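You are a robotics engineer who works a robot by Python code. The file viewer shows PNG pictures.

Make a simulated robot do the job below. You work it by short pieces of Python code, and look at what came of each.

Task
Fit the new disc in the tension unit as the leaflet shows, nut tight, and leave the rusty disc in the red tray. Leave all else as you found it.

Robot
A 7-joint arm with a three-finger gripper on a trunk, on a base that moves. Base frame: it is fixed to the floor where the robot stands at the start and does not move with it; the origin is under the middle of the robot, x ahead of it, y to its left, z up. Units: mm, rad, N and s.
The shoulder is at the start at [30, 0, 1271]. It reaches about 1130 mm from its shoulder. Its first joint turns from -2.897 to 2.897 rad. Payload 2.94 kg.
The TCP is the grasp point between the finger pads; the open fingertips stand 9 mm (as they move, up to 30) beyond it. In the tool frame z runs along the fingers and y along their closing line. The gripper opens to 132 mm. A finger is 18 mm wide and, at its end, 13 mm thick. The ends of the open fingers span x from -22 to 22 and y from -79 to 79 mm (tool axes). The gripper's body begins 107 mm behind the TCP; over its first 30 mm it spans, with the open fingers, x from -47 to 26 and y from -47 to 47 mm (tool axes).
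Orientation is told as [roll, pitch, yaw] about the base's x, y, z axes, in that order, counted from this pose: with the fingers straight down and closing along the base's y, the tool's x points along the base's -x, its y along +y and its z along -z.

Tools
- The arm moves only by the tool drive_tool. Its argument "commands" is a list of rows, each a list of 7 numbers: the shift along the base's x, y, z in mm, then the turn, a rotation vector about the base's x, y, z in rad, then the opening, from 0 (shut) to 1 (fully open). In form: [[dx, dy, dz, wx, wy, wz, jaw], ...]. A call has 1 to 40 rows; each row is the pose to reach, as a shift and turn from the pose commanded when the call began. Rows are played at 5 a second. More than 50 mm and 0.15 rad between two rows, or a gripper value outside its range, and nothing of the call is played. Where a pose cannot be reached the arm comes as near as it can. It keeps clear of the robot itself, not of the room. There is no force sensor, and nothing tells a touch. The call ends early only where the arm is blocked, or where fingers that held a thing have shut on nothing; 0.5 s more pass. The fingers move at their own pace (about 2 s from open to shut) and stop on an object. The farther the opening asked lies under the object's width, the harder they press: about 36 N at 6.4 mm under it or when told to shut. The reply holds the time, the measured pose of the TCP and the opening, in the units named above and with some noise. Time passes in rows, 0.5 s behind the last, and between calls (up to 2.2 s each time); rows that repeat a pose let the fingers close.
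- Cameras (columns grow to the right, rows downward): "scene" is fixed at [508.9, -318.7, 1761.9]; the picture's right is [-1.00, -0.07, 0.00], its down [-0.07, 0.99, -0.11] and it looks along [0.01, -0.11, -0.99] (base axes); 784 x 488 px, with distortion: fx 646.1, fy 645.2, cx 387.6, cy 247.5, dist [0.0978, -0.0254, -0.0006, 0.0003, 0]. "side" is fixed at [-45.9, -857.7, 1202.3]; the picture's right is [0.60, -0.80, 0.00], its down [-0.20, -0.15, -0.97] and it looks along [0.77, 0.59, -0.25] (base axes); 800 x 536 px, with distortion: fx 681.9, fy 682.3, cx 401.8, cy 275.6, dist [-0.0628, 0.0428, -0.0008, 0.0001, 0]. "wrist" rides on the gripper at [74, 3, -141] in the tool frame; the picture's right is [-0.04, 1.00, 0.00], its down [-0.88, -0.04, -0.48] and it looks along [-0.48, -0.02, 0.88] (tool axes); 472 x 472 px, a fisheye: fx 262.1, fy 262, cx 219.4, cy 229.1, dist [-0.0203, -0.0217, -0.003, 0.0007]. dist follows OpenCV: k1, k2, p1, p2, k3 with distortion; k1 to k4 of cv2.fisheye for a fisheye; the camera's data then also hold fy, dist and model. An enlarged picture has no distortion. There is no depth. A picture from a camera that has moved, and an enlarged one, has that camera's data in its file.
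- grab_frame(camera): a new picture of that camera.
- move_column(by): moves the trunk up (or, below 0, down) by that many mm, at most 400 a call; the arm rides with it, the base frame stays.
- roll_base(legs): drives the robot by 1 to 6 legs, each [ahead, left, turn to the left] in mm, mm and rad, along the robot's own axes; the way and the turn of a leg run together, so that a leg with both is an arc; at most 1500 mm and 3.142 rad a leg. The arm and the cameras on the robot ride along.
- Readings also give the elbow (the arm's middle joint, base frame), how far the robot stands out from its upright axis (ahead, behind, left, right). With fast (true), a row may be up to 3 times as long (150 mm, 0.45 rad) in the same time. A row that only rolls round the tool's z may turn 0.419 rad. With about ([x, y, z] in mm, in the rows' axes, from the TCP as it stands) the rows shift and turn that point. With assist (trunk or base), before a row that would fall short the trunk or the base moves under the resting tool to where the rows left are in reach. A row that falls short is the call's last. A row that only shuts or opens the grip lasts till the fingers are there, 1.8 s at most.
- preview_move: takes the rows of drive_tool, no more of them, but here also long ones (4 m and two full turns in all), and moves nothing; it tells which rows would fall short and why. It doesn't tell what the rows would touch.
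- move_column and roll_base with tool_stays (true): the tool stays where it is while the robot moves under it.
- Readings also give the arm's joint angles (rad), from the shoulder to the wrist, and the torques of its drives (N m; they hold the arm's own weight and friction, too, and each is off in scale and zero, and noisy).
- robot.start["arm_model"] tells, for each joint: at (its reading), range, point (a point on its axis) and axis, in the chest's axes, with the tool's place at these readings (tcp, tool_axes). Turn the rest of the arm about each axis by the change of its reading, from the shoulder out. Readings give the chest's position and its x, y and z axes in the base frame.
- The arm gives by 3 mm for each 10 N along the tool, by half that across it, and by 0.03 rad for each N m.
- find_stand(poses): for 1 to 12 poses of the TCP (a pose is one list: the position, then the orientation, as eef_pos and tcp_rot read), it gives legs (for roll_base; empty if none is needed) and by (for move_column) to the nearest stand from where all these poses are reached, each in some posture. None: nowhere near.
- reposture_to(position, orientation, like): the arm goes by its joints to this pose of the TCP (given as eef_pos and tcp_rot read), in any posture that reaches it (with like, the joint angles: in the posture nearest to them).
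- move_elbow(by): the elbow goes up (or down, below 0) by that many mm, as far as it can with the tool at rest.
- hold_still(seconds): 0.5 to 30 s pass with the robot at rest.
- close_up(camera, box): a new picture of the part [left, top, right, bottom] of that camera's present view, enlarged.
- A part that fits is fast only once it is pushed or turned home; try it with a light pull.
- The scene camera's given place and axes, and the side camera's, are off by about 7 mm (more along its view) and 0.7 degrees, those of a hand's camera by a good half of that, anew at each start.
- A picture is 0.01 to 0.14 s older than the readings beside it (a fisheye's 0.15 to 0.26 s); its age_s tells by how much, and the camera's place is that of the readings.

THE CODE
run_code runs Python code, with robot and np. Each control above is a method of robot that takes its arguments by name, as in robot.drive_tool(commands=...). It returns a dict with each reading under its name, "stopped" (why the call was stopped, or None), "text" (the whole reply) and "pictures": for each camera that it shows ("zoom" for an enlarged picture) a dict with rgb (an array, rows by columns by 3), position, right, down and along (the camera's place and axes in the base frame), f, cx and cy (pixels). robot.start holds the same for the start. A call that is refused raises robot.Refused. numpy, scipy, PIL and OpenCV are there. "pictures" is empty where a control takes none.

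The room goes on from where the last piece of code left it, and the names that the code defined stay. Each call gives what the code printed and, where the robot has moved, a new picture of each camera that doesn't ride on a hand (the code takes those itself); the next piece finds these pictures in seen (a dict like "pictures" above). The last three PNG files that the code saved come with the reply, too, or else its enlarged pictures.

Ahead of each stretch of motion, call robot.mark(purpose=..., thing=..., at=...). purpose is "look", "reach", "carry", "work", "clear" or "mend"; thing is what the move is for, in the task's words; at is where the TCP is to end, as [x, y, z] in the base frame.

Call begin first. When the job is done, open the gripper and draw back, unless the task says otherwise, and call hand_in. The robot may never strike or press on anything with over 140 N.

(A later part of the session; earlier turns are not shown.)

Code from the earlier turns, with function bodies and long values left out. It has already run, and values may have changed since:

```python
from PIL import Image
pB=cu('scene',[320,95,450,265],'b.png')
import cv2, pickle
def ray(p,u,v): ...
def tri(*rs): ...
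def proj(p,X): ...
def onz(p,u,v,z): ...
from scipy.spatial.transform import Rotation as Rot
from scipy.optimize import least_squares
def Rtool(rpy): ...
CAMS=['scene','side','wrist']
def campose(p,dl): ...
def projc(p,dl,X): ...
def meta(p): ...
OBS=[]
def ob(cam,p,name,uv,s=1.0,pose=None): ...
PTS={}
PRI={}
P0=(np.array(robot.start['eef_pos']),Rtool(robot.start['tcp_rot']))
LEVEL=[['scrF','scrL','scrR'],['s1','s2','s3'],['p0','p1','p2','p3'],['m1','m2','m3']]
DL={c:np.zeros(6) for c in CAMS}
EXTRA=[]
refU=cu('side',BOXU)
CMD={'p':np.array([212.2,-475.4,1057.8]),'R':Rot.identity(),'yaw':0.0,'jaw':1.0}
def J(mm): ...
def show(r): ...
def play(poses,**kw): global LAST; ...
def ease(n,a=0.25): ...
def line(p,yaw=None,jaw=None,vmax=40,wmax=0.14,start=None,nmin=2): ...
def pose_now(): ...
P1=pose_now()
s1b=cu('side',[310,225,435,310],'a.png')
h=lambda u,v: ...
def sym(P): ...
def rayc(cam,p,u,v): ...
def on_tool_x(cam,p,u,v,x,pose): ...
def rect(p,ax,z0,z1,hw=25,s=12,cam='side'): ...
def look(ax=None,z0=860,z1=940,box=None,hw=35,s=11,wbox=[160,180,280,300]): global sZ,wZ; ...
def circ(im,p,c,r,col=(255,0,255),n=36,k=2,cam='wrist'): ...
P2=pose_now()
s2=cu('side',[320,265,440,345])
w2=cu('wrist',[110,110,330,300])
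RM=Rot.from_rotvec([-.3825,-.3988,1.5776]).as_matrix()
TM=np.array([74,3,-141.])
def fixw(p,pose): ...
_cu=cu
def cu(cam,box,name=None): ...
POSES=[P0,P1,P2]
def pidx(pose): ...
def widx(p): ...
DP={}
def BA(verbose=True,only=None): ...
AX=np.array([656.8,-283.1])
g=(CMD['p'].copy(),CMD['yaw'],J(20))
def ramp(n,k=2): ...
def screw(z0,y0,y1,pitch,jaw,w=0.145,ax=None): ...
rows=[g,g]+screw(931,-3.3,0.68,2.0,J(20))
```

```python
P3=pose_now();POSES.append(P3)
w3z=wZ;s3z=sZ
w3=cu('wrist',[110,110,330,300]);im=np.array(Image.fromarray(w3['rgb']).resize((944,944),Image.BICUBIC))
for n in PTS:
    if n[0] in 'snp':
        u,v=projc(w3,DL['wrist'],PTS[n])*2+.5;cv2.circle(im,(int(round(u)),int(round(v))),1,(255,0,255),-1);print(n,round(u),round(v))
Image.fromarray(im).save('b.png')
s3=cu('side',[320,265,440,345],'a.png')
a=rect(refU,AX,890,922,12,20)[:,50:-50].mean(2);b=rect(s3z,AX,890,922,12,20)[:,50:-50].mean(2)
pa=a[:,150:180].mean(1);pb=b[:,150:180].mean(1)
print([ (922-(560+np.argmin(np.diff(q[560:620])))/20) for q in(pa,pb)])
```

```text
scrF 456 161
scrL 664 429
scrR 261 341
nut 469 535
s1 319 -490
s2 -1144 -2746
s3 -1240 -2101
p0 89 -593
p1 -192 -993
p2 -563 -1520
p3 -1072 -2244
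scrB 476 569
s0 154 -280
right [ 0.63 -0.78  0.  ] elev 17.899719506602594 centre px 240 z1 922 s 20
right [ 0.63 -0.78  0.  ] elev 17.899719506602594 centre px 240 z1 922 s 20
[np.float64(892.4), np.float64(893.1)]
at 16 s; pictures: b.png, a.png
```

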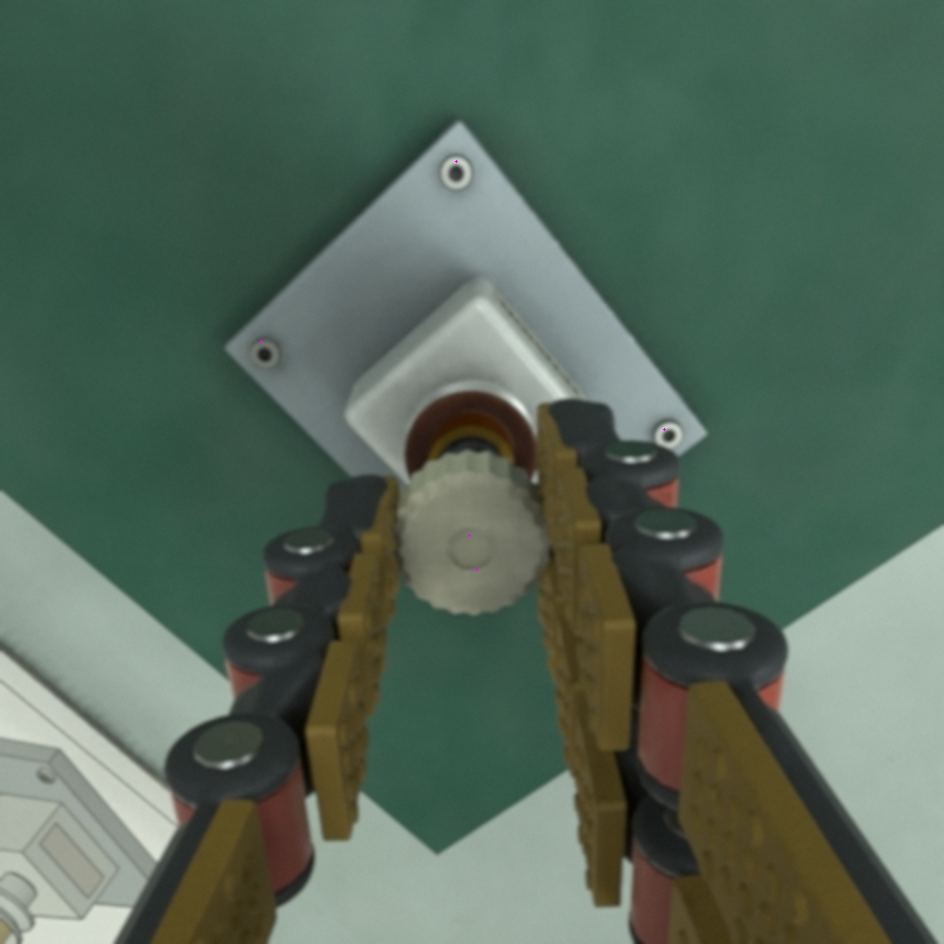

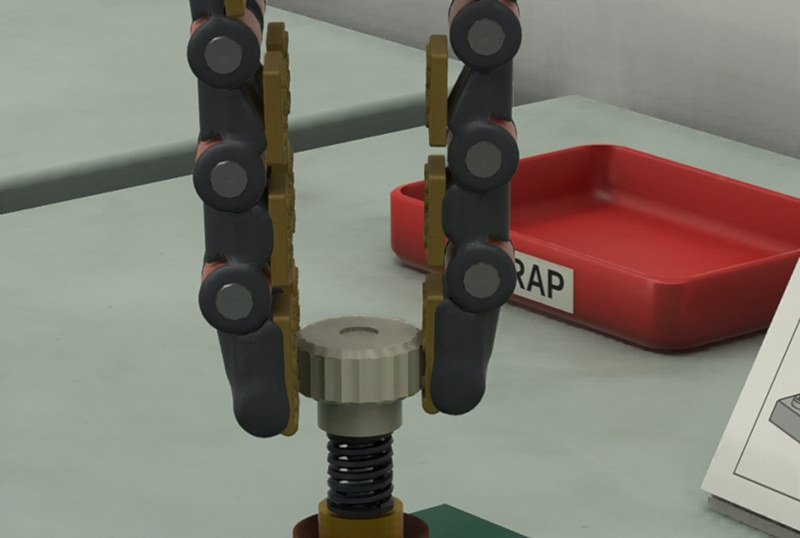

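```python
for n,uv in [('scrF',(456,172.5)),('scrL',(668.5,435.5)),('scrR',(264.5,354))]: ob('wrist',w3,n,h(*uv),0.6)
ob('wrist',w3,'m4',h(437.5,855),0.8)
PTS['nut3']=PTS['nut']+[0,0,.63];ob('wrist',w3z,'nut3',h(471,310),1)
EXTRA.append(lambda P:list((P['nut3']-P['nut']-[0,0,.63])/.1))
for k,(sa,sc_,wa,wc) in {1:((234,301.5),(481.5,281),(631.5,451.5),(308,541)),2:((229.5,179.5),(483,160),(665.5,523),(274.5,624)),3:((224,56),(485,36.5),(717,627.5),(227.5,744))}.items():
    PTS[f'k{k}A']=PTS[f'j{k}A']-[0,8,0];PTS[f'k{k}C']=PTS[f'j{k}Cp']+[0,8,0]
    ob('side',s3,f'k{k}A',sa,1,P3);ob('side',s3,f'k{k}C',sc_,1,P3);ob('wrist',w3,f'k{k}A',h(*wa),.6,P3);ob('wrist',w3,f'k{k}C',h(*wc),.6,P3)
EXTRA.append(lambda P:[v for k in(1,2,3) for v in((P[f'k{k}A'][0]-P[f'j{k}A'][0])/.15,(P[f'k{k}C'][0]-P[f'j{k}Cp'][0])/.15)])
BA()
for k in(1,2,3):print(PTS[f'k{k}A'],PTS[f'k{k}C'])
print(on_tool_x('side',s1b,274,464,-9,P1),on_tool_x('side',s1b,493,481,-22,P1),on_tool_x('side',s3,290,435,22,P3),on_tool_x('side',s3,431,413.5,9,P3))
print('nut in tool',P3[1].T@(PTS['nut3']-P3[0]-DP[3][:3]))
```

```text
cost 44.76687850269991 331
[[  0.12  -0.03   0.29   0.55  -4.08  -0.11  -3.75]
 [  0.46   0.06   0.12   0.11  -1.9   -0.68  -1.2 ]
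 [ -0.1    0.55   0.11   0.89   0.6    0.69  15.97]
 [ -0.51  -0.66  -0.82  -1.15  -0.05  -0.25 -13.64]]
scene [ -6.95   4.62  -5.83 -12.53 -11.63   9.63] [2.94 2.26 1.4  2.52 3.2  1.58]
side [-0.46  2.7  -6.15  5.42  7.5   2.46] [1.31 1.17 1.52 2.1  1.43 1.34]
wrist [-0.47 -4.19  3.57 -3.53  3.84  0.14] [0.22 0.65 1.   1.68 1.4  1.92]
scrF [ 616.65 -316.39  828.91] [0.29 0.3  1.31]
scrL [ 635.65 -234.46  828.87] [0.31 0.33 1.33]
scrR [ 679.08 -330.87  828.88] [0.31 0.3  1.33]
nut [ 657.27 -282.67  915.84] [0.25 0.26 1.24]
s1 [ 546.54 -398.53  828.81] [0.41 0.42 1.14]
s2 [ 500.88 -597.17  828.73] [0.65 0.64 1.12]
s3 [ 543.86 -606.87  828.8 ] [0.7  0.64 1.13]
p0 [ 561.87 -429.86  843.42] [0.53 0.48 1.1 ]
p1 [ 550.66 -478.56  843.35] [0.56 0.5  1.1 ]
p2 [ 539.41 -527.36  843.3 ] [0.6  0.55 1.09]
p3 [ 528.16 -575.86  843.33] [0.65 0.61 1.09]
scrB [ 698.12 -248.93  828.86] [0.32 0.34 1.34]
j1Cm [ -9.74 -34.86   2.79] [0.24 0.15 1.18]
j1B [-22.73  34.8    2.81] [0.23 0.15 1.18]
j1Cp [  9.75 -34.88   2.79] [0.23 0.16 1.18]
j1A [22.73 34.83  2.8 ] [0.22 0.15 1.18]
tA [22.12 22.17 29.76] [0.54 0.31 2.11]
tC [  8.95 -21.81  30.43] [0.55 0.32 1.87]
s0 [ 589.2  -408.35  828.78] [0.61 0.61 1.14]
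nut3 [ 657.28 -282.66  916.48] [0.26 0.27 1.24]
[22.72 25.65  2.3 ] [  9.69 -25.41   2.69]
[ 22.79  26.05 -23.66] [  9.82 -26.09 -23.43]
[ 22.83  26.67 -49.63] [  9.86 -26.78 -49.66]
[ -9.   -23.65  31.86] [-22.    24.05  31.9 ] [22.   14.51 32.66] [  9.   -14.89  32.85]
nut in tool [ 0.52  0.44 15.99]
at 16 s; pictures: none, as the robot has not moved
```

```python
AX=np.array([657.4,-282.7])
robot.mark(purpose='work',thing='nut',at=[*AX,933.0])
try:
    r=play(screw(CMD['p'][2],0.68,2.5,2.5,J(20),w=0.3))
except robot.Refused as e:
    print('refused',e)
    r=play(screw(CMD['p'][2],0.68,2.5,2.5,J(20)))
def cmpU(z0=860,z1=940):
    look(z0=z0,z1=z1)
    Image.fromarray(np.hstack([rect(refU,AX,z0,z1,20,11),rect(sZ,AX,z0,z1,30,11)])).save('a.png')
cmpU()
```

```text
t 18.0 pos [656.5, -282.3, 932.2] rot [-0.002, -0.004, 2.501] w 27.4 stopped None
   cmd [ 657.4  -282.7   932.99] 2.5 q [0.426, 0.745, 0.426, 1.237, 0.007, 0.731, -2.932] tau [2.46, -37.14, -24.06, -10.89, -0.54, -0.08, -0.13]
right [ 0.63 -0.77  0.  ] elev 18.220401209191262 centre px 385 z1 940 s 11
right [ 0.63 -0.77  0.  ] elev 18.220401209191262 centre px 220 z1 940 s 11
right [ 0.63 -0.77  0.  ] elev 18.220401209191262 centre px 330 z1 940 s 11
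at 18 s; pictures: scene, side, b.png, a.png
```

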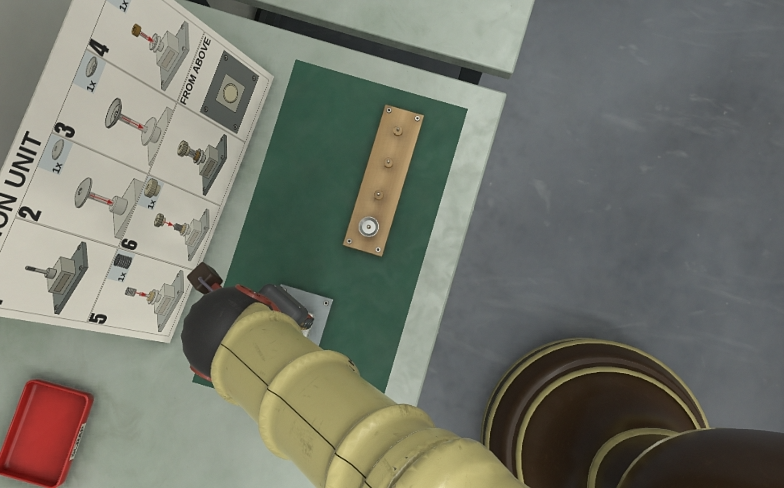

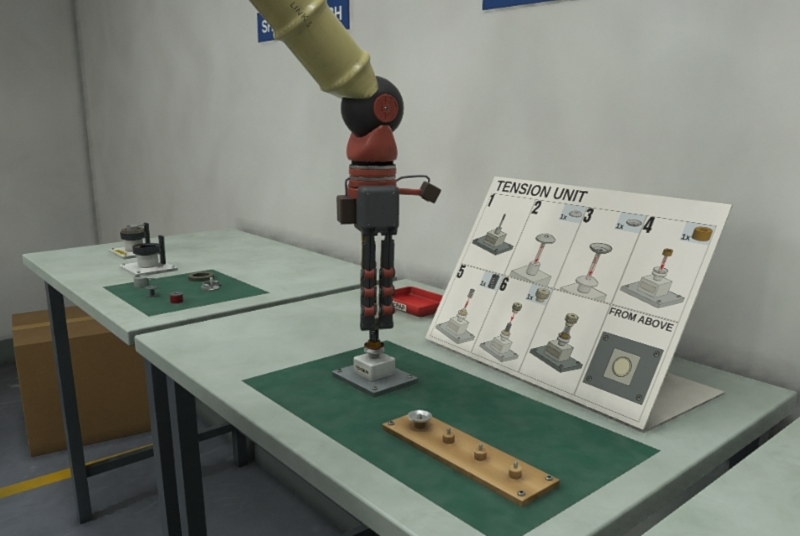

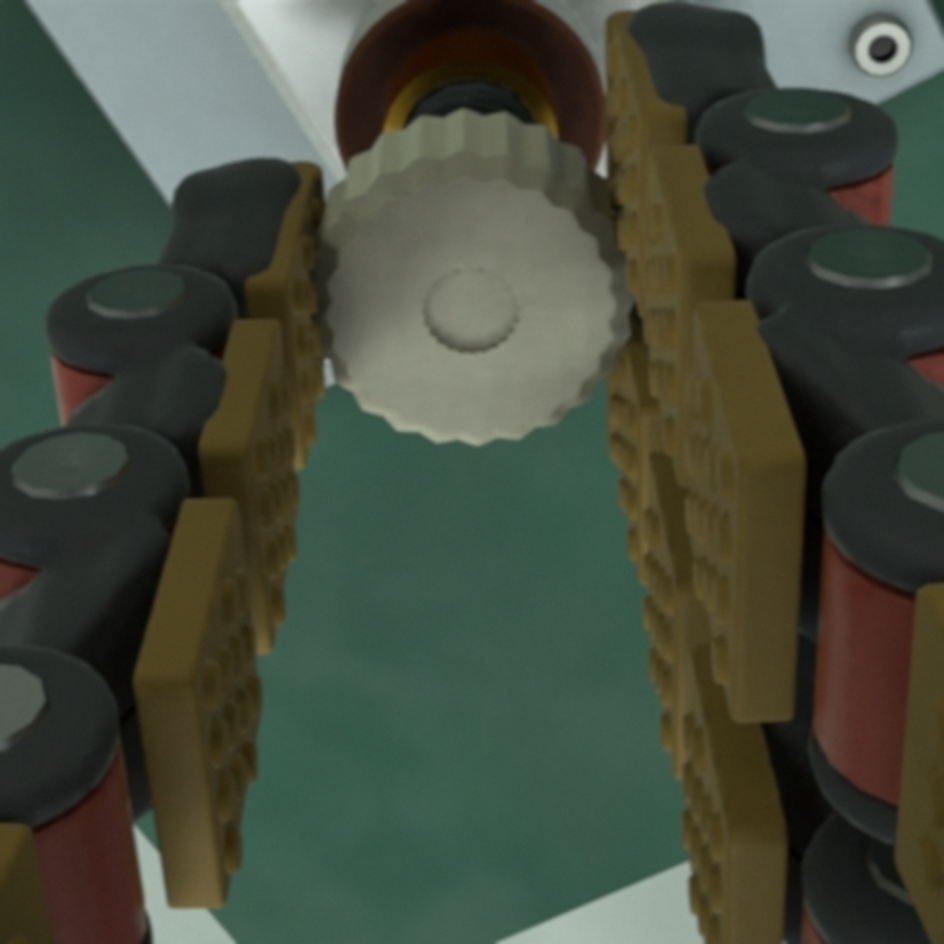

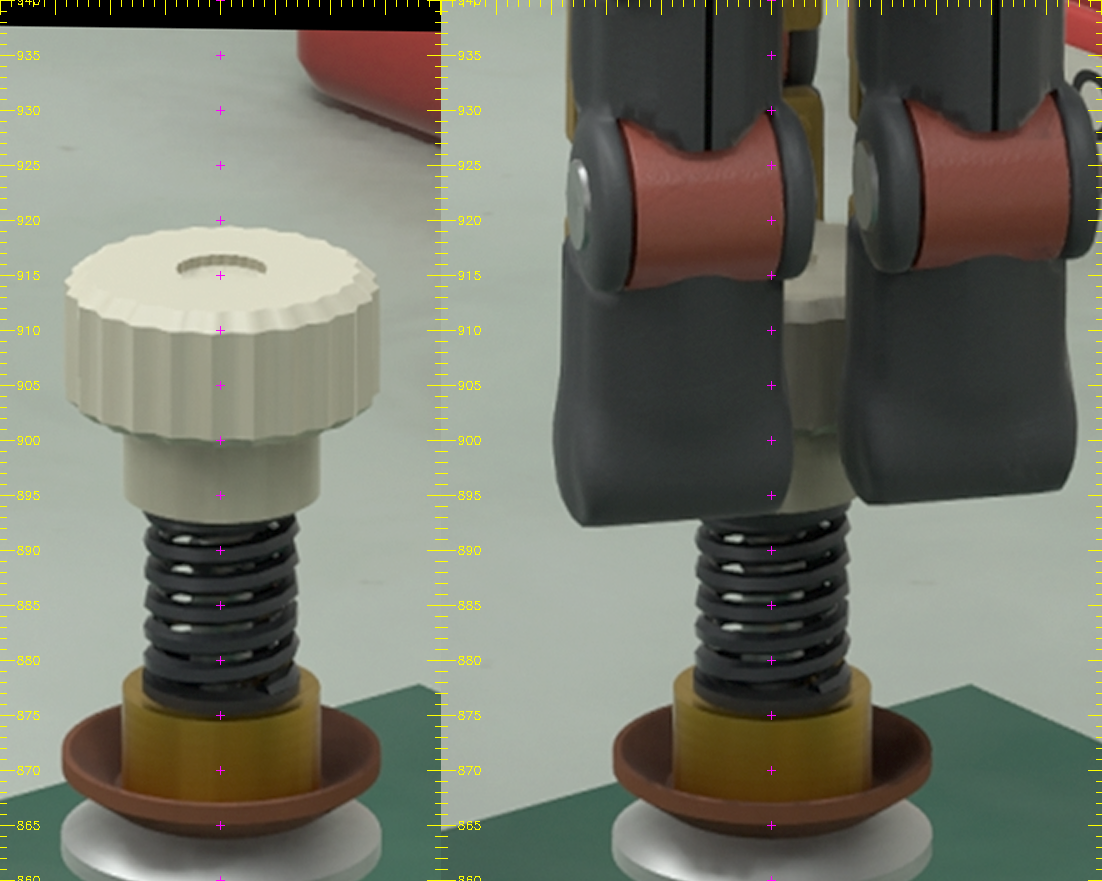

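```python
def stroke_off(zg,bias=2.0):
    robot.mark(purpose='work',thing='nut',at=[*AX,zg+0.92+bias])
    o=(CMD['p'].copy(),CMD['yaw'],J(38))
    back=screw(CMD['p'][2],CMD['yaw'],-3.3,(CMD['p'][2]-zg)/((CMD['yaw']+3.3)/(2*np.pi)),J(38),w=0.4)
    g=(back[-1][0],-3.3,J(20))
    fw=screw(zg,-3.3,2.5,1+bias/0.923,J(20),w=0.33)
    rows=[o]+back+[g]+fw;print(len(rows))
    return play(rows)
r=stroke_off(931.9)
cmpU()
```

```text
39
t 27.8 pos [656.6, -282.4, 932.3] rot [0.0, -0.004, 2.501] w 27.4 stopped None
   cmd [ 657.4  -282.7   934.82] 2.5 q [0.426, 0.724, 0.464, 1.213, 0.003, 0.737, -2.93] tau [2.92, -38.38, -23.15, -9.82, -1.21, 1.3, -0.18]
right [ 0.63 -0.77  0.  ] elev 18.220401209191262 centre px 385 z1 940 s 11
right [ 0.63 -0.77  0.  ] elev 18.220401209191262 centre px 220 z1 940 s 11
right [ 0.63 -0.77  0.  ] elev 18.220401209191262 centre px 330 z1 940 s 11
at 28 s; pictures: scene, side, b.png, a.png
```

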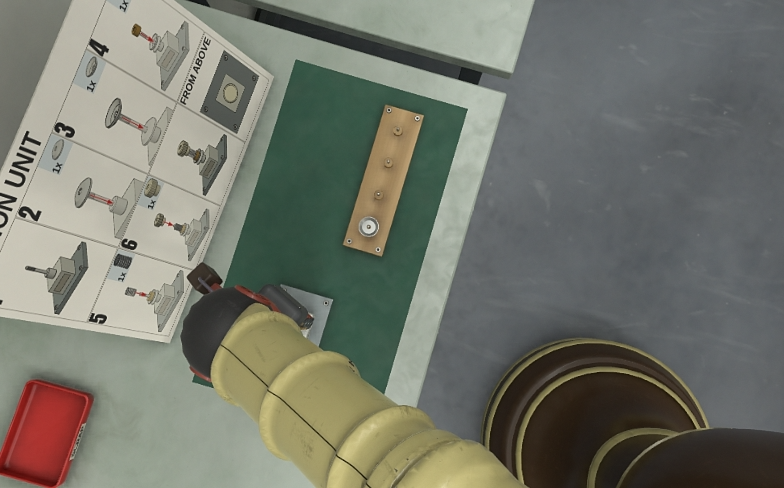

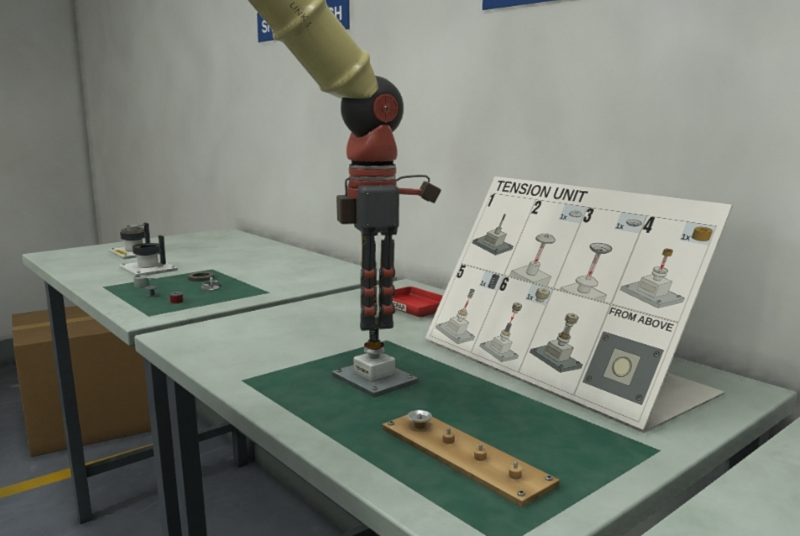

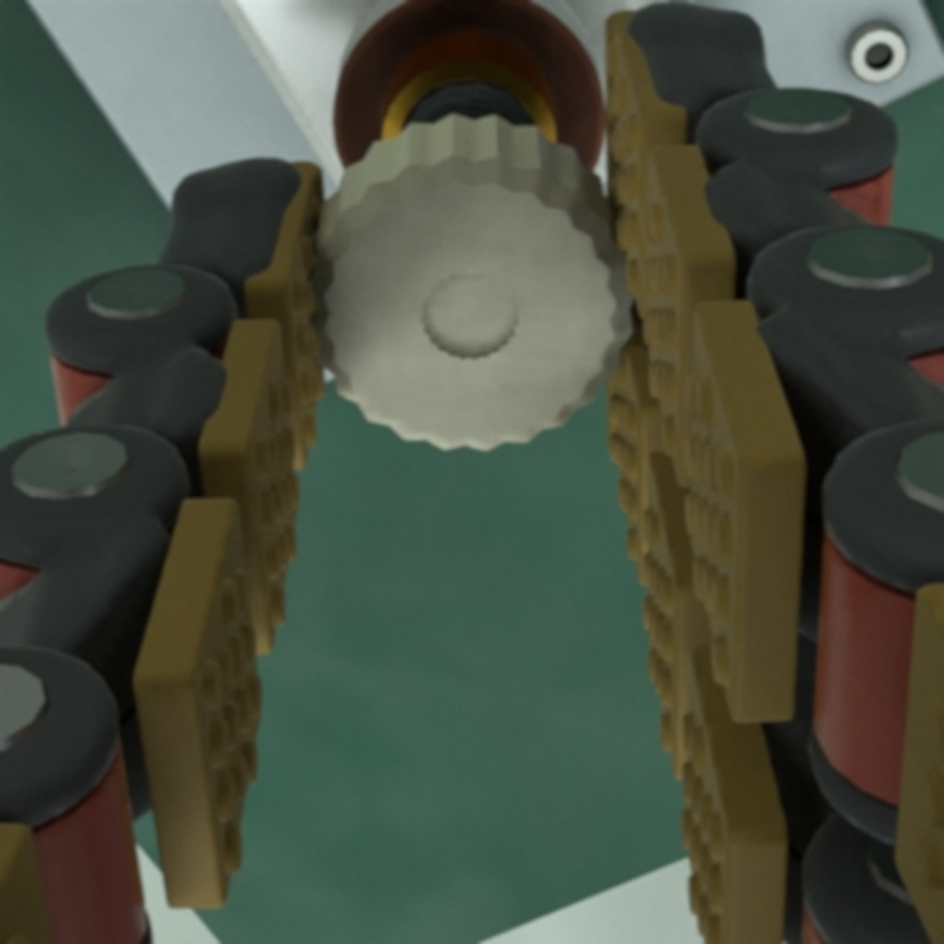

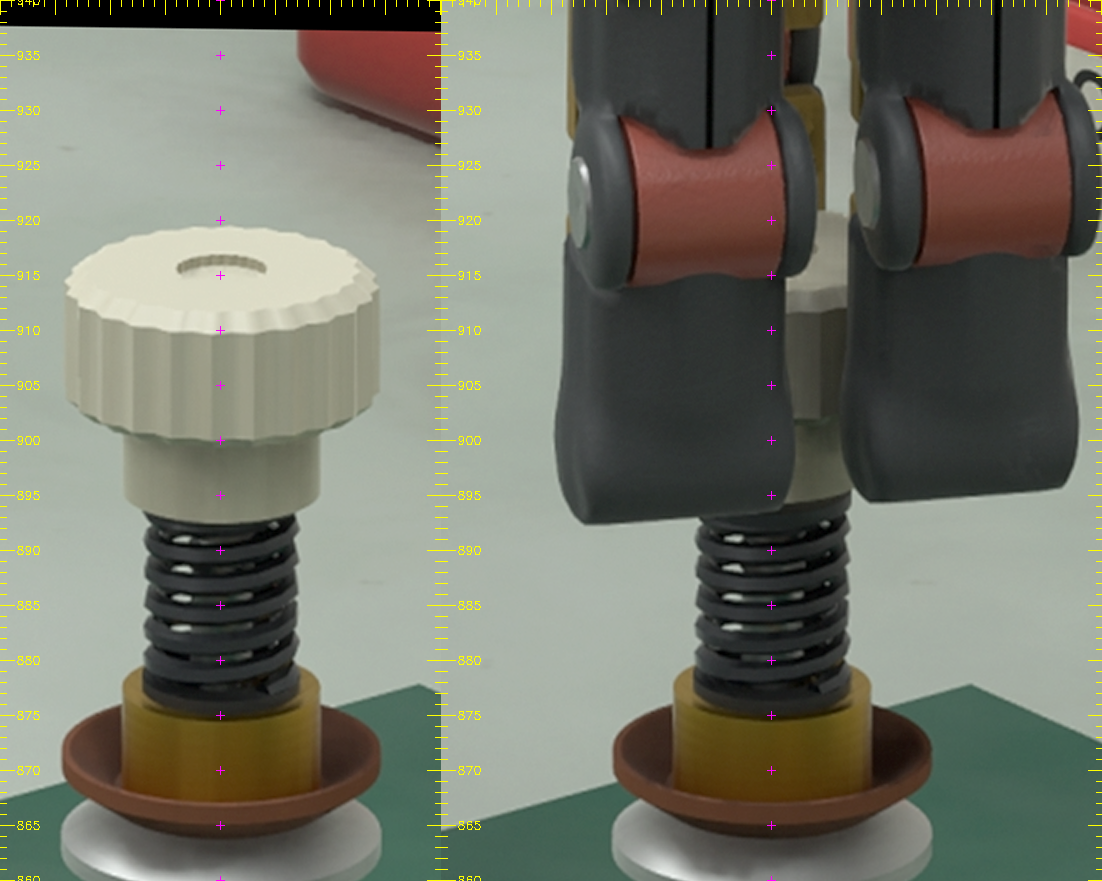

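```python
r=stroke_off(933.1)
cmpU()
```

```text
39
t 38.0 pos [658.1, -282.9, 932.9] rot [0.0, -0.006, 2.504] w 27.0 stopped None
   cmd [ 657.4  -282.7   936.02] 2.5 q [0.426, 0.754, 0.403, 1.251, 0.005, 0.733, -2.934] tau [2.02, -39.63, -25.05, -10.92, -0.64, -0.26, -0.16]
right [ 0.63 -0.77  0.  ] elev 18.220401209191262 centre px 385 z1 940 s 11
right [ 0.63 -0.77  0.  ] elev 18.220401209191262 centre px 220 z1 940 s 11
right [ 0.63 -0.77  0.  ] elev 18.220401209191262 centre px 330 z1 940 s 11
at 38 s; pictures: scene, side, b.png, a.png
```

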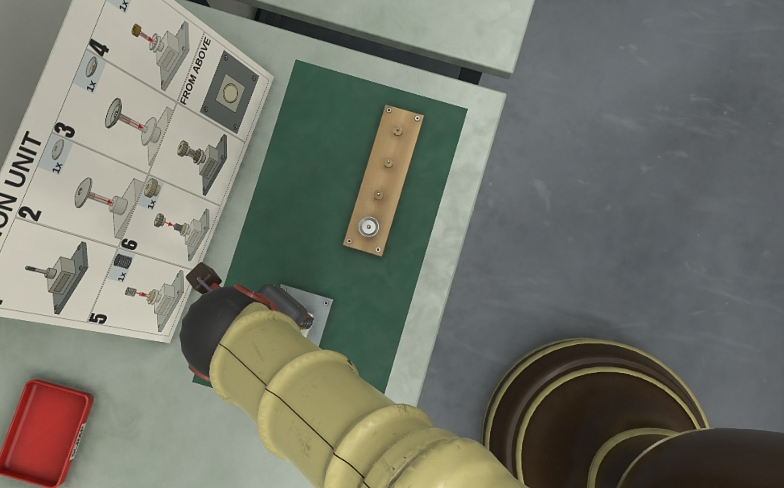

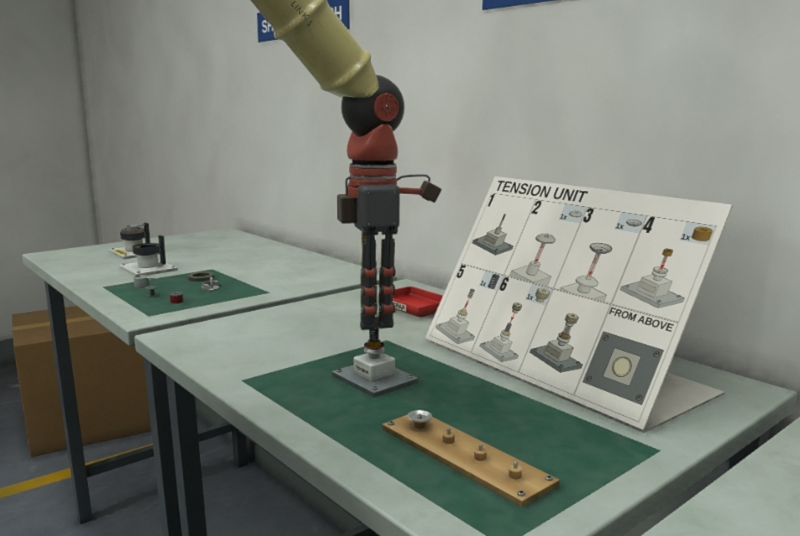

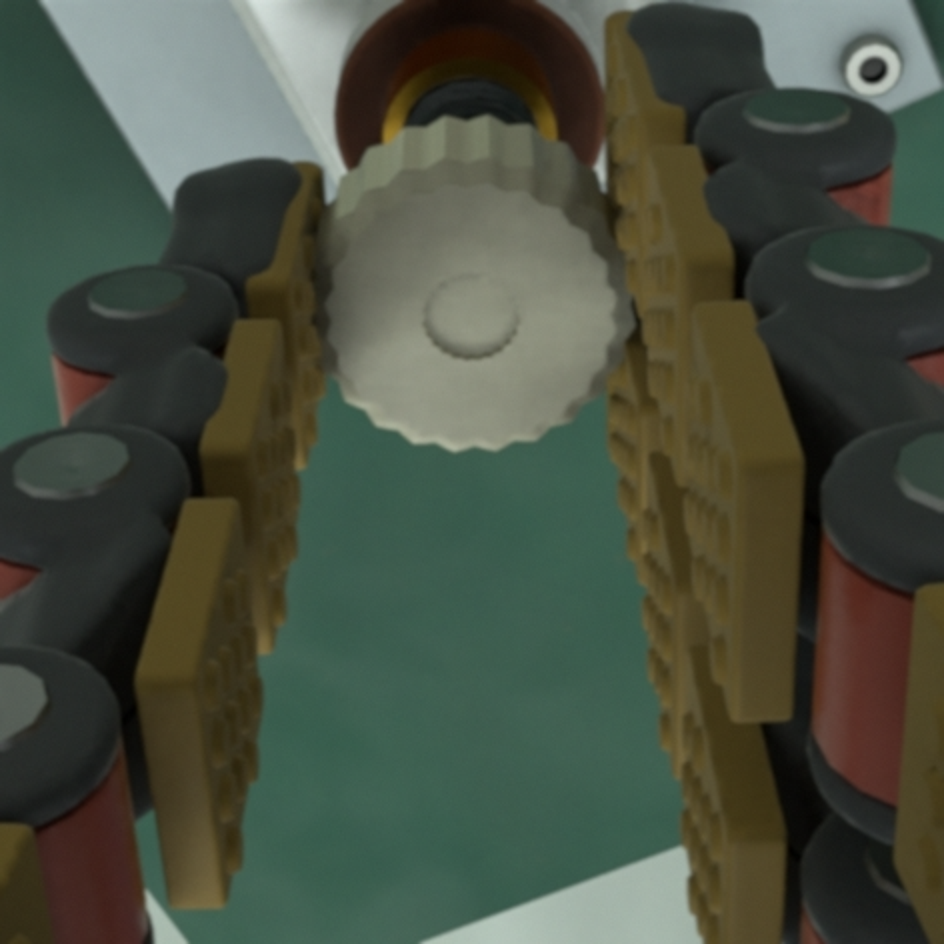

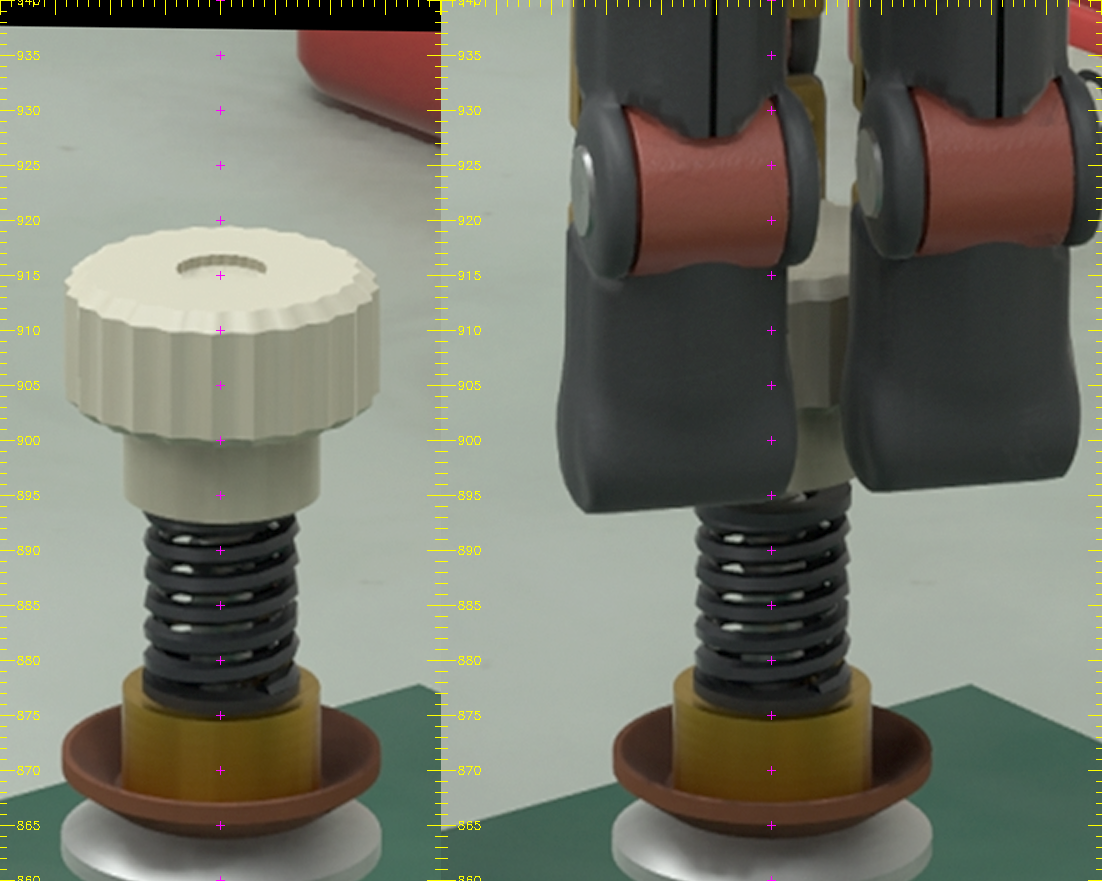

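```python
r=stroke_off(934.0)
cmpU()
```

```text
39
t 48.1 pos [657.3, -281.5, 934.5] rot [-0.003, -0.004, 2.506] w 27.1 stopped None
   cmd [ 657.4  -282.7   936.92] 2.5 q [0.426, 0.73, 0.449, 1.223, 0.005, 0.738, -2.937] tau [1.71, -39.57, -25.74, -11.76, -0.35, 0.06, -0.11]
right [ 0.63 -0.77  0.  ] elev 18.220401209191262 centre px 385 z1 940 s 11
right [ 0.63 -0.77  0.  ] elev 18.220401209191262 centre px 220 z1 940 s 11
right [ 0.63 -0.77  0.  ] elev 18.220401209191262 centre px 330 z1 940 s 11
at 48 s; pictures: scene, side, b.png, a.png
```

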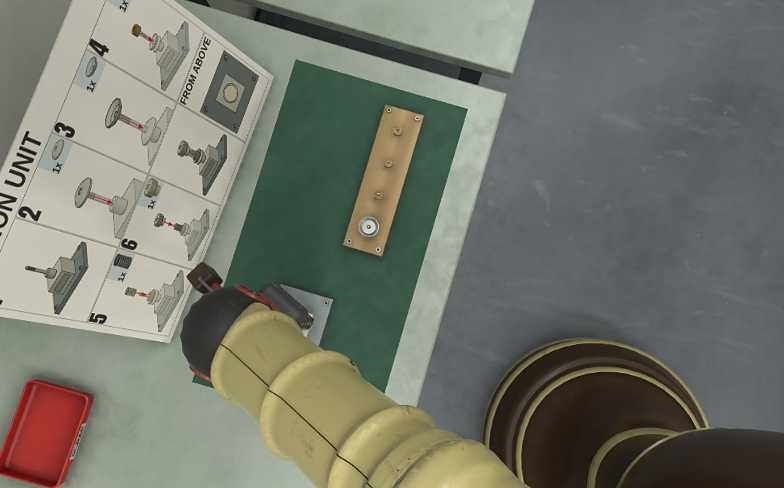

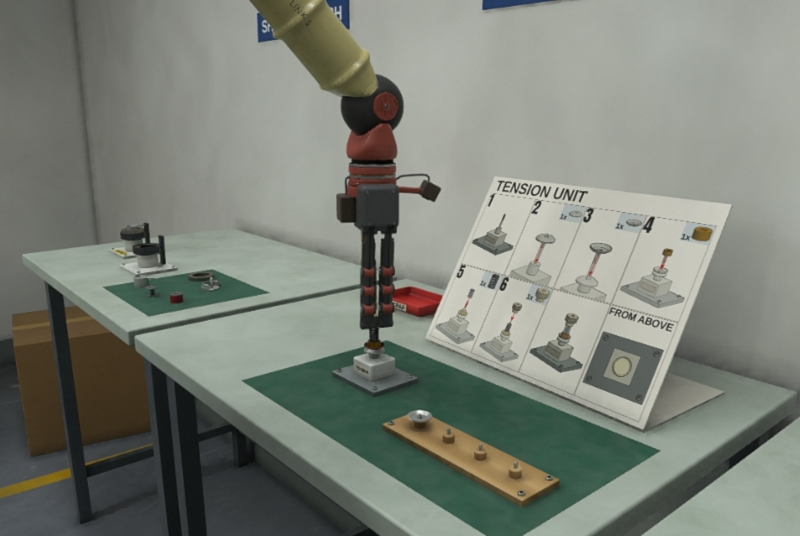

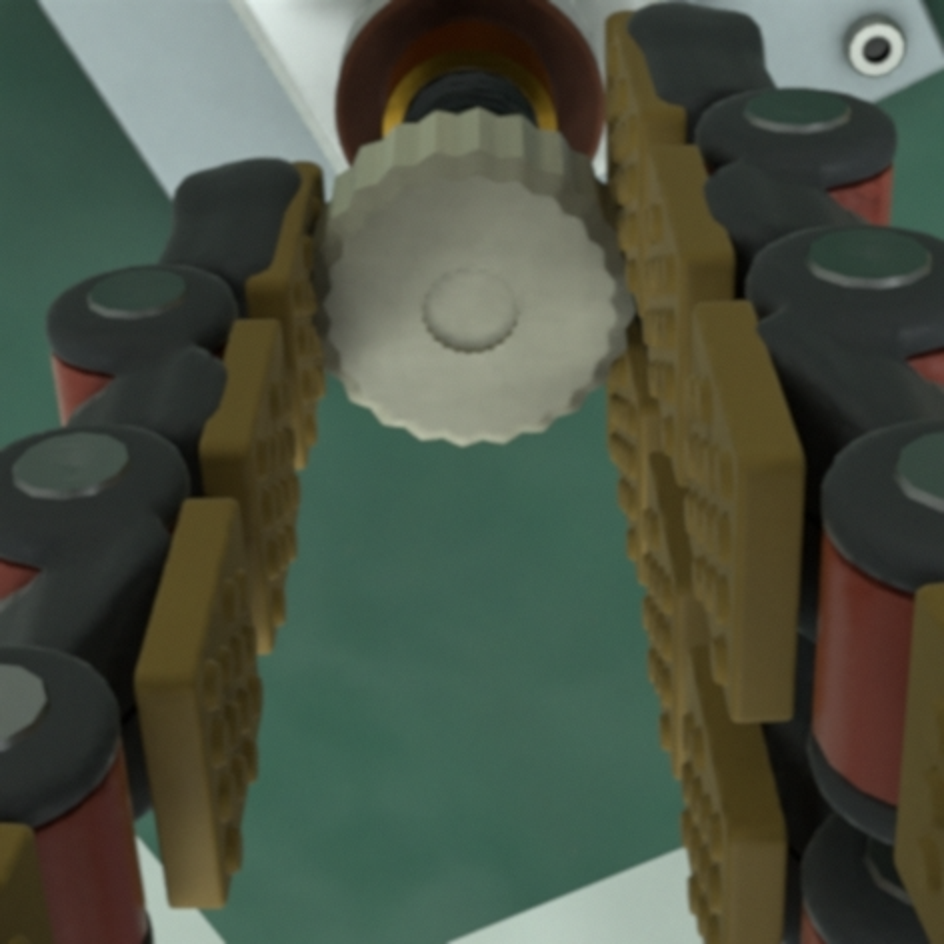

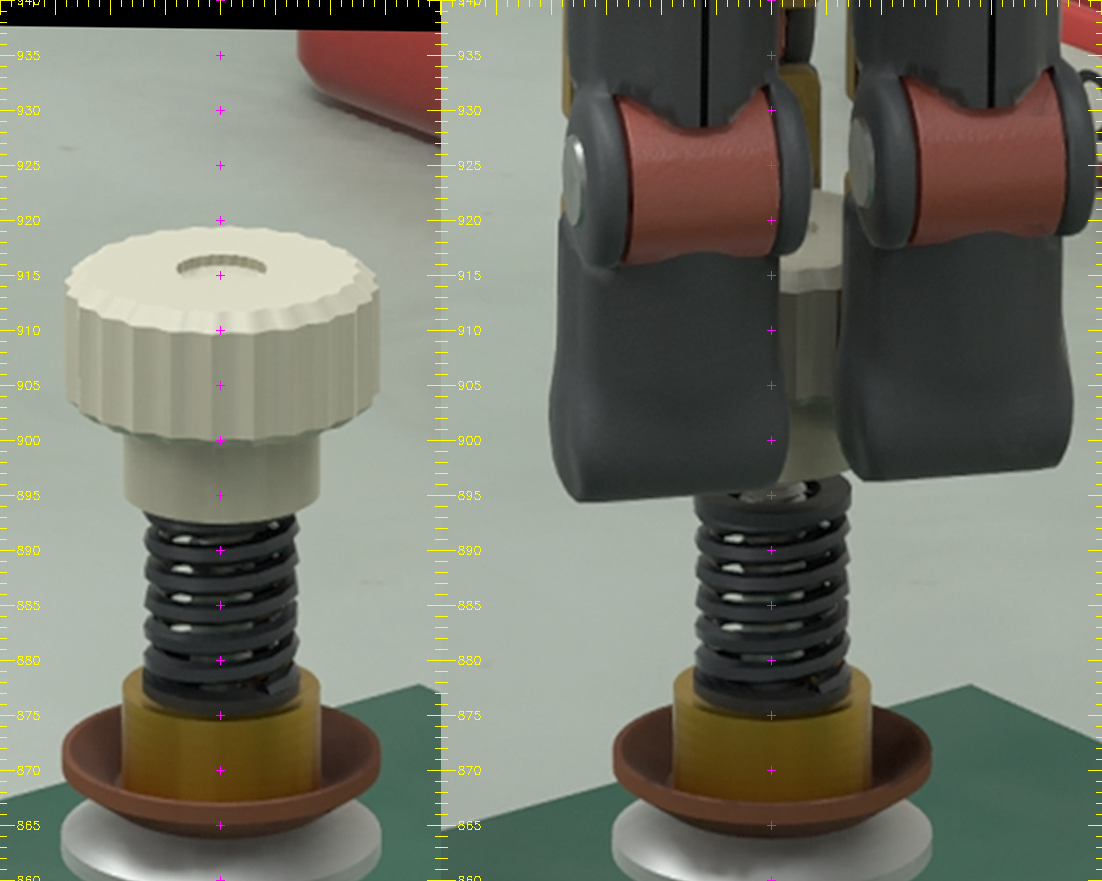

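```python
r=stroke_off(934.9)
cmpU()
```

```text
39
t 58.0 pos [657.4, -282.7, 936.3] rot [-0.002, 0.0, 2.5] w 26.9 stopped None
   cmd [ 657.4  -282.7   937.82] 2.5 q [0.426, 0.731, 0.436, 1.23, 0.005, 0.738, -2.93] tau [-0.24, -35.84, -21.93, -9.9, -0.04, -0.09, -0.03]
right [ 0.63 -0.77  0.  ] elev 18.220401209191262 centre px 385 z1 940 s 11
right [ 0.63 -0.77  0.  ] elev 18.220401209191262 centre px 220 z1 940 s 11
right [ 0.63 -0.77  0.  ] elev 18.220401209191262 centre px 330 z1 940 s 11
at 58 s; pictures: scene, side, b.png, a.png
```

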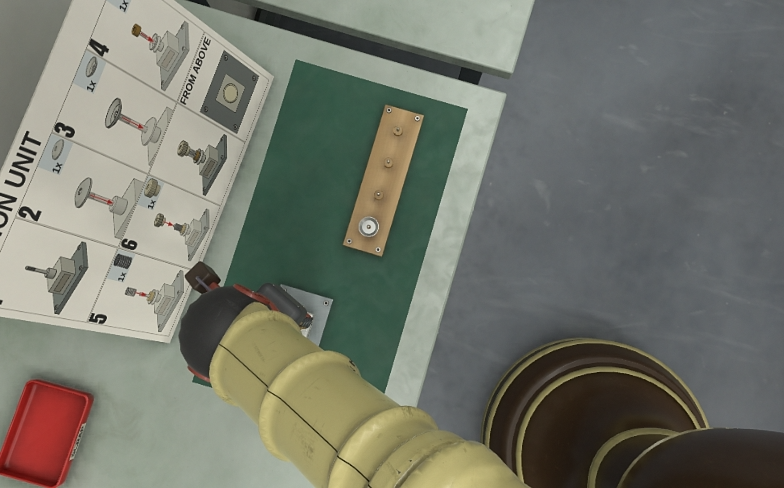

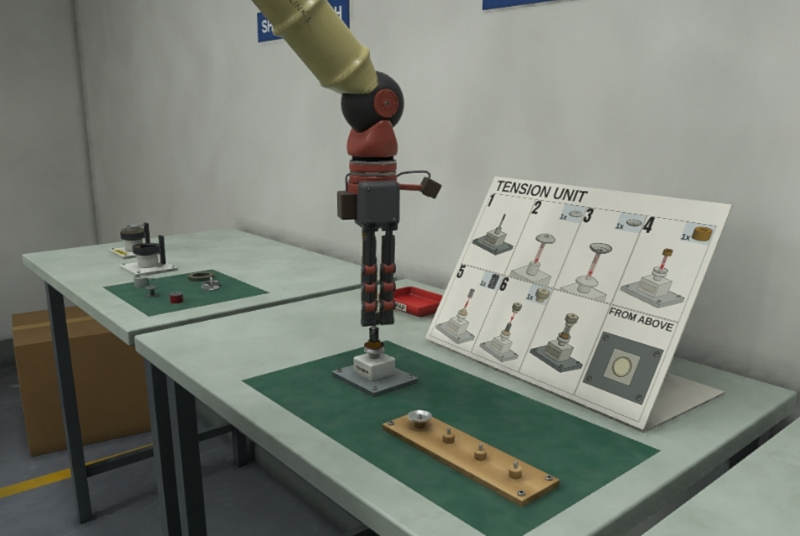

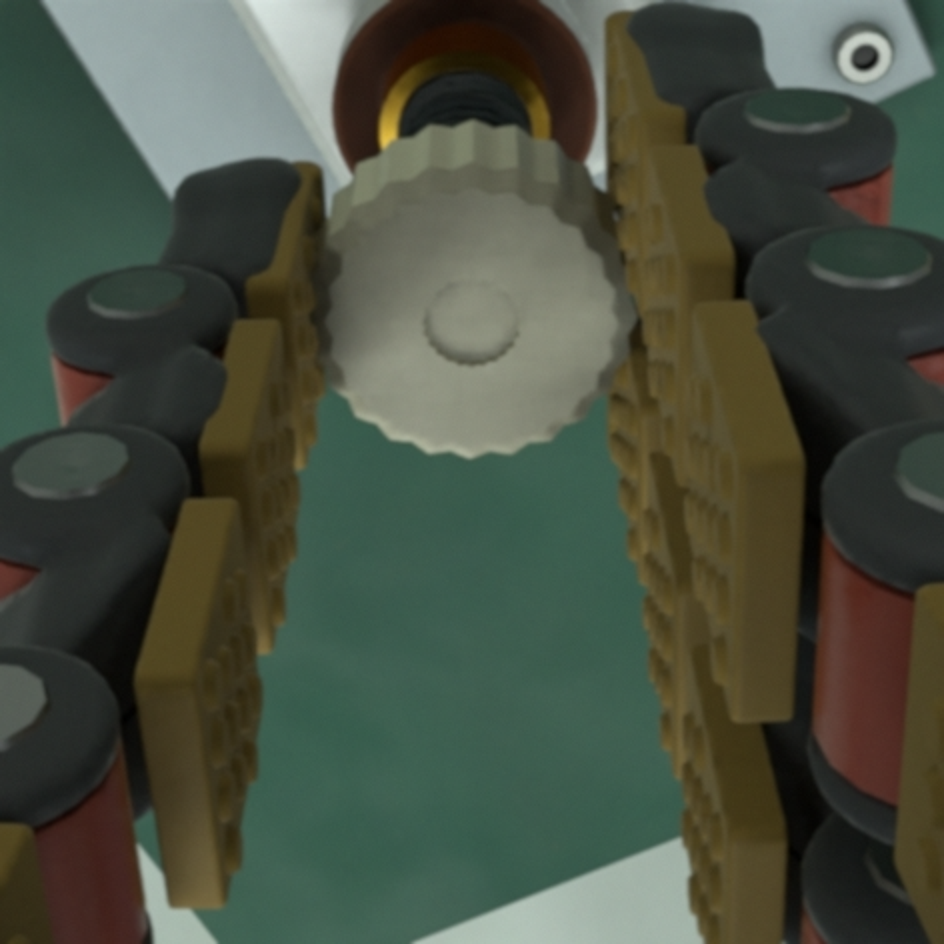

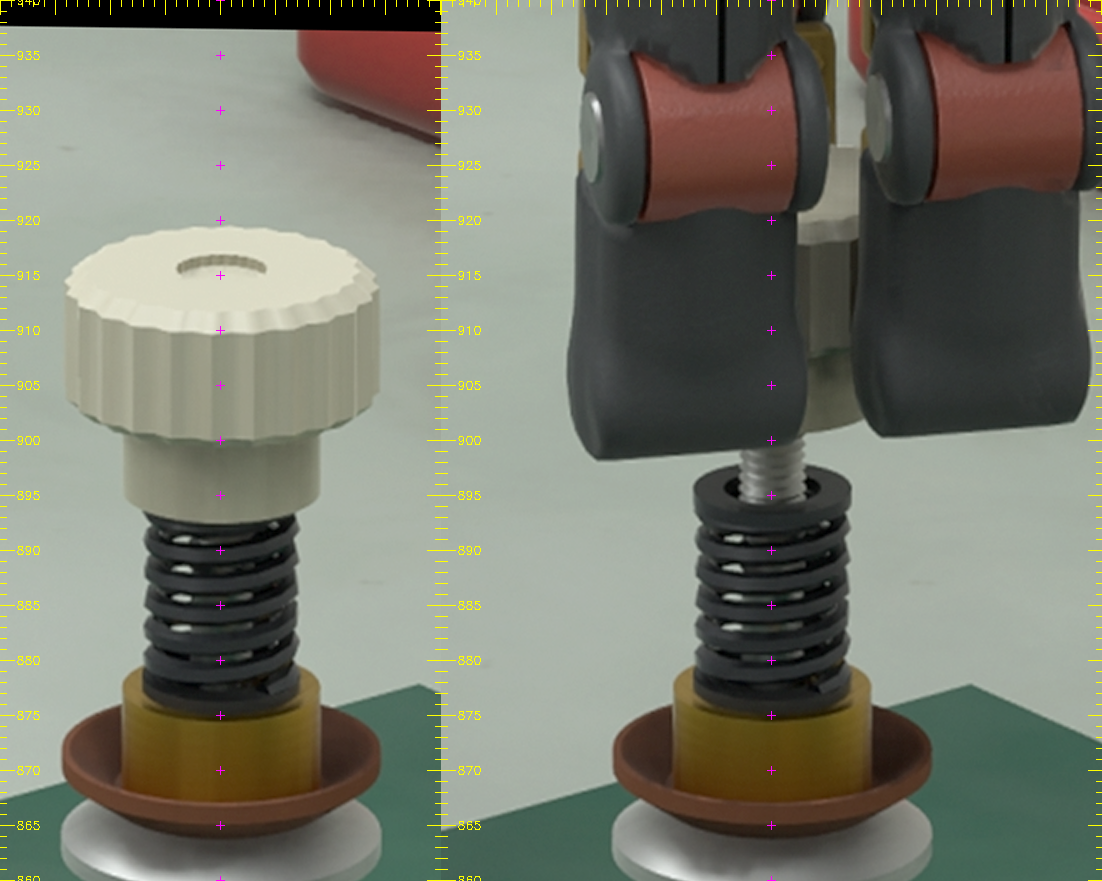

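```python
def sm(t): t=np.clip(t,0,1);return t*t*(3-2*t)
def path(way,yaw=None,jaw=None,rad=25,vmax=38,wmax=0.14,acc=7,start=None,yspan=None,jspan=None,v0=3,v1=2):
    """rounded polyline; speeds in mm per row; yspan/jspan=(mm after start, mm before end)"""
    p0,y0,j0=start if start else (CMD['p'],CMD['yaw'],CMD['jaw'])
    yaw=y0 if yaw is None else yaw;jaw=j0 if jaw is None else jaw
    W=[np.array(p0,float)]+[np.array(w,float) for w in way];pts=[W[0]]
    rads=rad if np.ndim(rad) else [rad]*len(W)
    for i in range(1,len(W)-1):
        a,b,c=W[i-1],W[i],W[i+1];la=np.linalg.norm(b-a);lc=np.linalg.norm(c-b)
        ra=min(rads[i-1],la*(0.95 if i==1 else .5));rc=min(rads[i-1],lc*(0.95 if i==len(W)-2 else .5))
        A=b+(a-b)/la*ra;C=b+(c-b)/lc*rc
        pts+=[(1-t)**2*A+2*t*(1-t)*b+t*t*C for t in np.linspace(0,1,20)]
    pts=np.array(pts+[W[-1]]);S=np.r_[0,np.cumsum(np.linalg.norm(np.diff(pts,axis=0),axis=1))];L=S[-1]
    s=np.linspace(0,L,2000);ys=yspan or (0,0);js=jspan or (0,0)
    def tz(t):
        t=np.clip(t,0,1);a=.2;return np.where(t<a,t*t/(2*a),np.where(t>1-a,1-a-(1-t)**2/(2*a),t-a/2))/(1-a)
    Y=y0+(yaw-y0)*tz((s-ys[0])/(L-sum(ys)));G=j0+(jaw-j0)*np.clip((s-js[0])/(L-sum(js)),0,1)
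    v=np.minimum(vmax,wmax/np.maximum(np.abs(np.gradient(Y,s)),1e-9));v[0]=min(v[0],v0);v[-1]=min(v[-1],v1);d=s[1]
    for i in range(1,len(s)): v[i]=min(v[i],np.sqrt(v[i-1]**2+2*acc*d))
    for i in range(len(s)-2,-1,-1): v[i]=min(v[i],np.sqrt(v[i+1]**2+2*acc*0.5*d))
    T=np.r_[0,np.cumsum(d/(.5*(v[1:]+v[:-1])))];n=int(np.ceil(T[-1]));si=np.interp(np.arange(1,n+1)/n*T[-1],T,s)
    return [(np.array([np.interp(q,S,pts[:,k]) for k in range(3)]),float(np.interp(q,s,Y)),float(np.interp(q,s,G))) for q in si]
def TX(y): return np.array([-np.cos(y),-np.sin(y)])
def TY(y): return np.array([-np.sin(y),np.cos(y)])
def wtool(p,u,v,z):
    """point of a wrist picture (2x coords) on the tool plane z"""
    pose=pose_now();o,d=rayc('wrist',p,*h(u,v));o=pose[1].T@(o-pose[0]);d=pose[1].T@d
    return o+d*(z-o[2])/d[2]
print('nut in hand',wtool(wZ,471.5,323,15.2))
PG=[PTS[f'p{i}'][:2].copy() for i in range(4)]
y=0.46;xy=PG[3]+0.3*TX(y)-0.4*TY(y)
tgt=[*xy,883.0]
robot.mark(purpose='carry',thing='nut',at=[*xy,871.0])
rows=path([[*AX,968],[*xy,925],tgt],y,rad=[20,25],yspan=(12,15));print(len(rows))
r=play(rows)
im=look(PG[3],825,885)
```

```text
nut in hand [-0.4   0.43 15.2 ]
23
t 63.0 pos [527.6, -575.4, 882.2] rot [0.002, 0.003, 0.464] w 26.9 stopped None
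   cmd [ 528.07 -576.35  883.  ] 0.46 q [0.859, 1.018, 0.335, 0.937, -0.002, 0.85, -1.321] tau [-0.77, -40.45, -23.71, -12.06, 0.06, 0.14, -0.13]
right [ 0.44 -0.9   0.  ] elev 28.184194594852155 centre px 385 z1 885 s 11
at 63 s; pictures: scene, side, a.png, b.png
```

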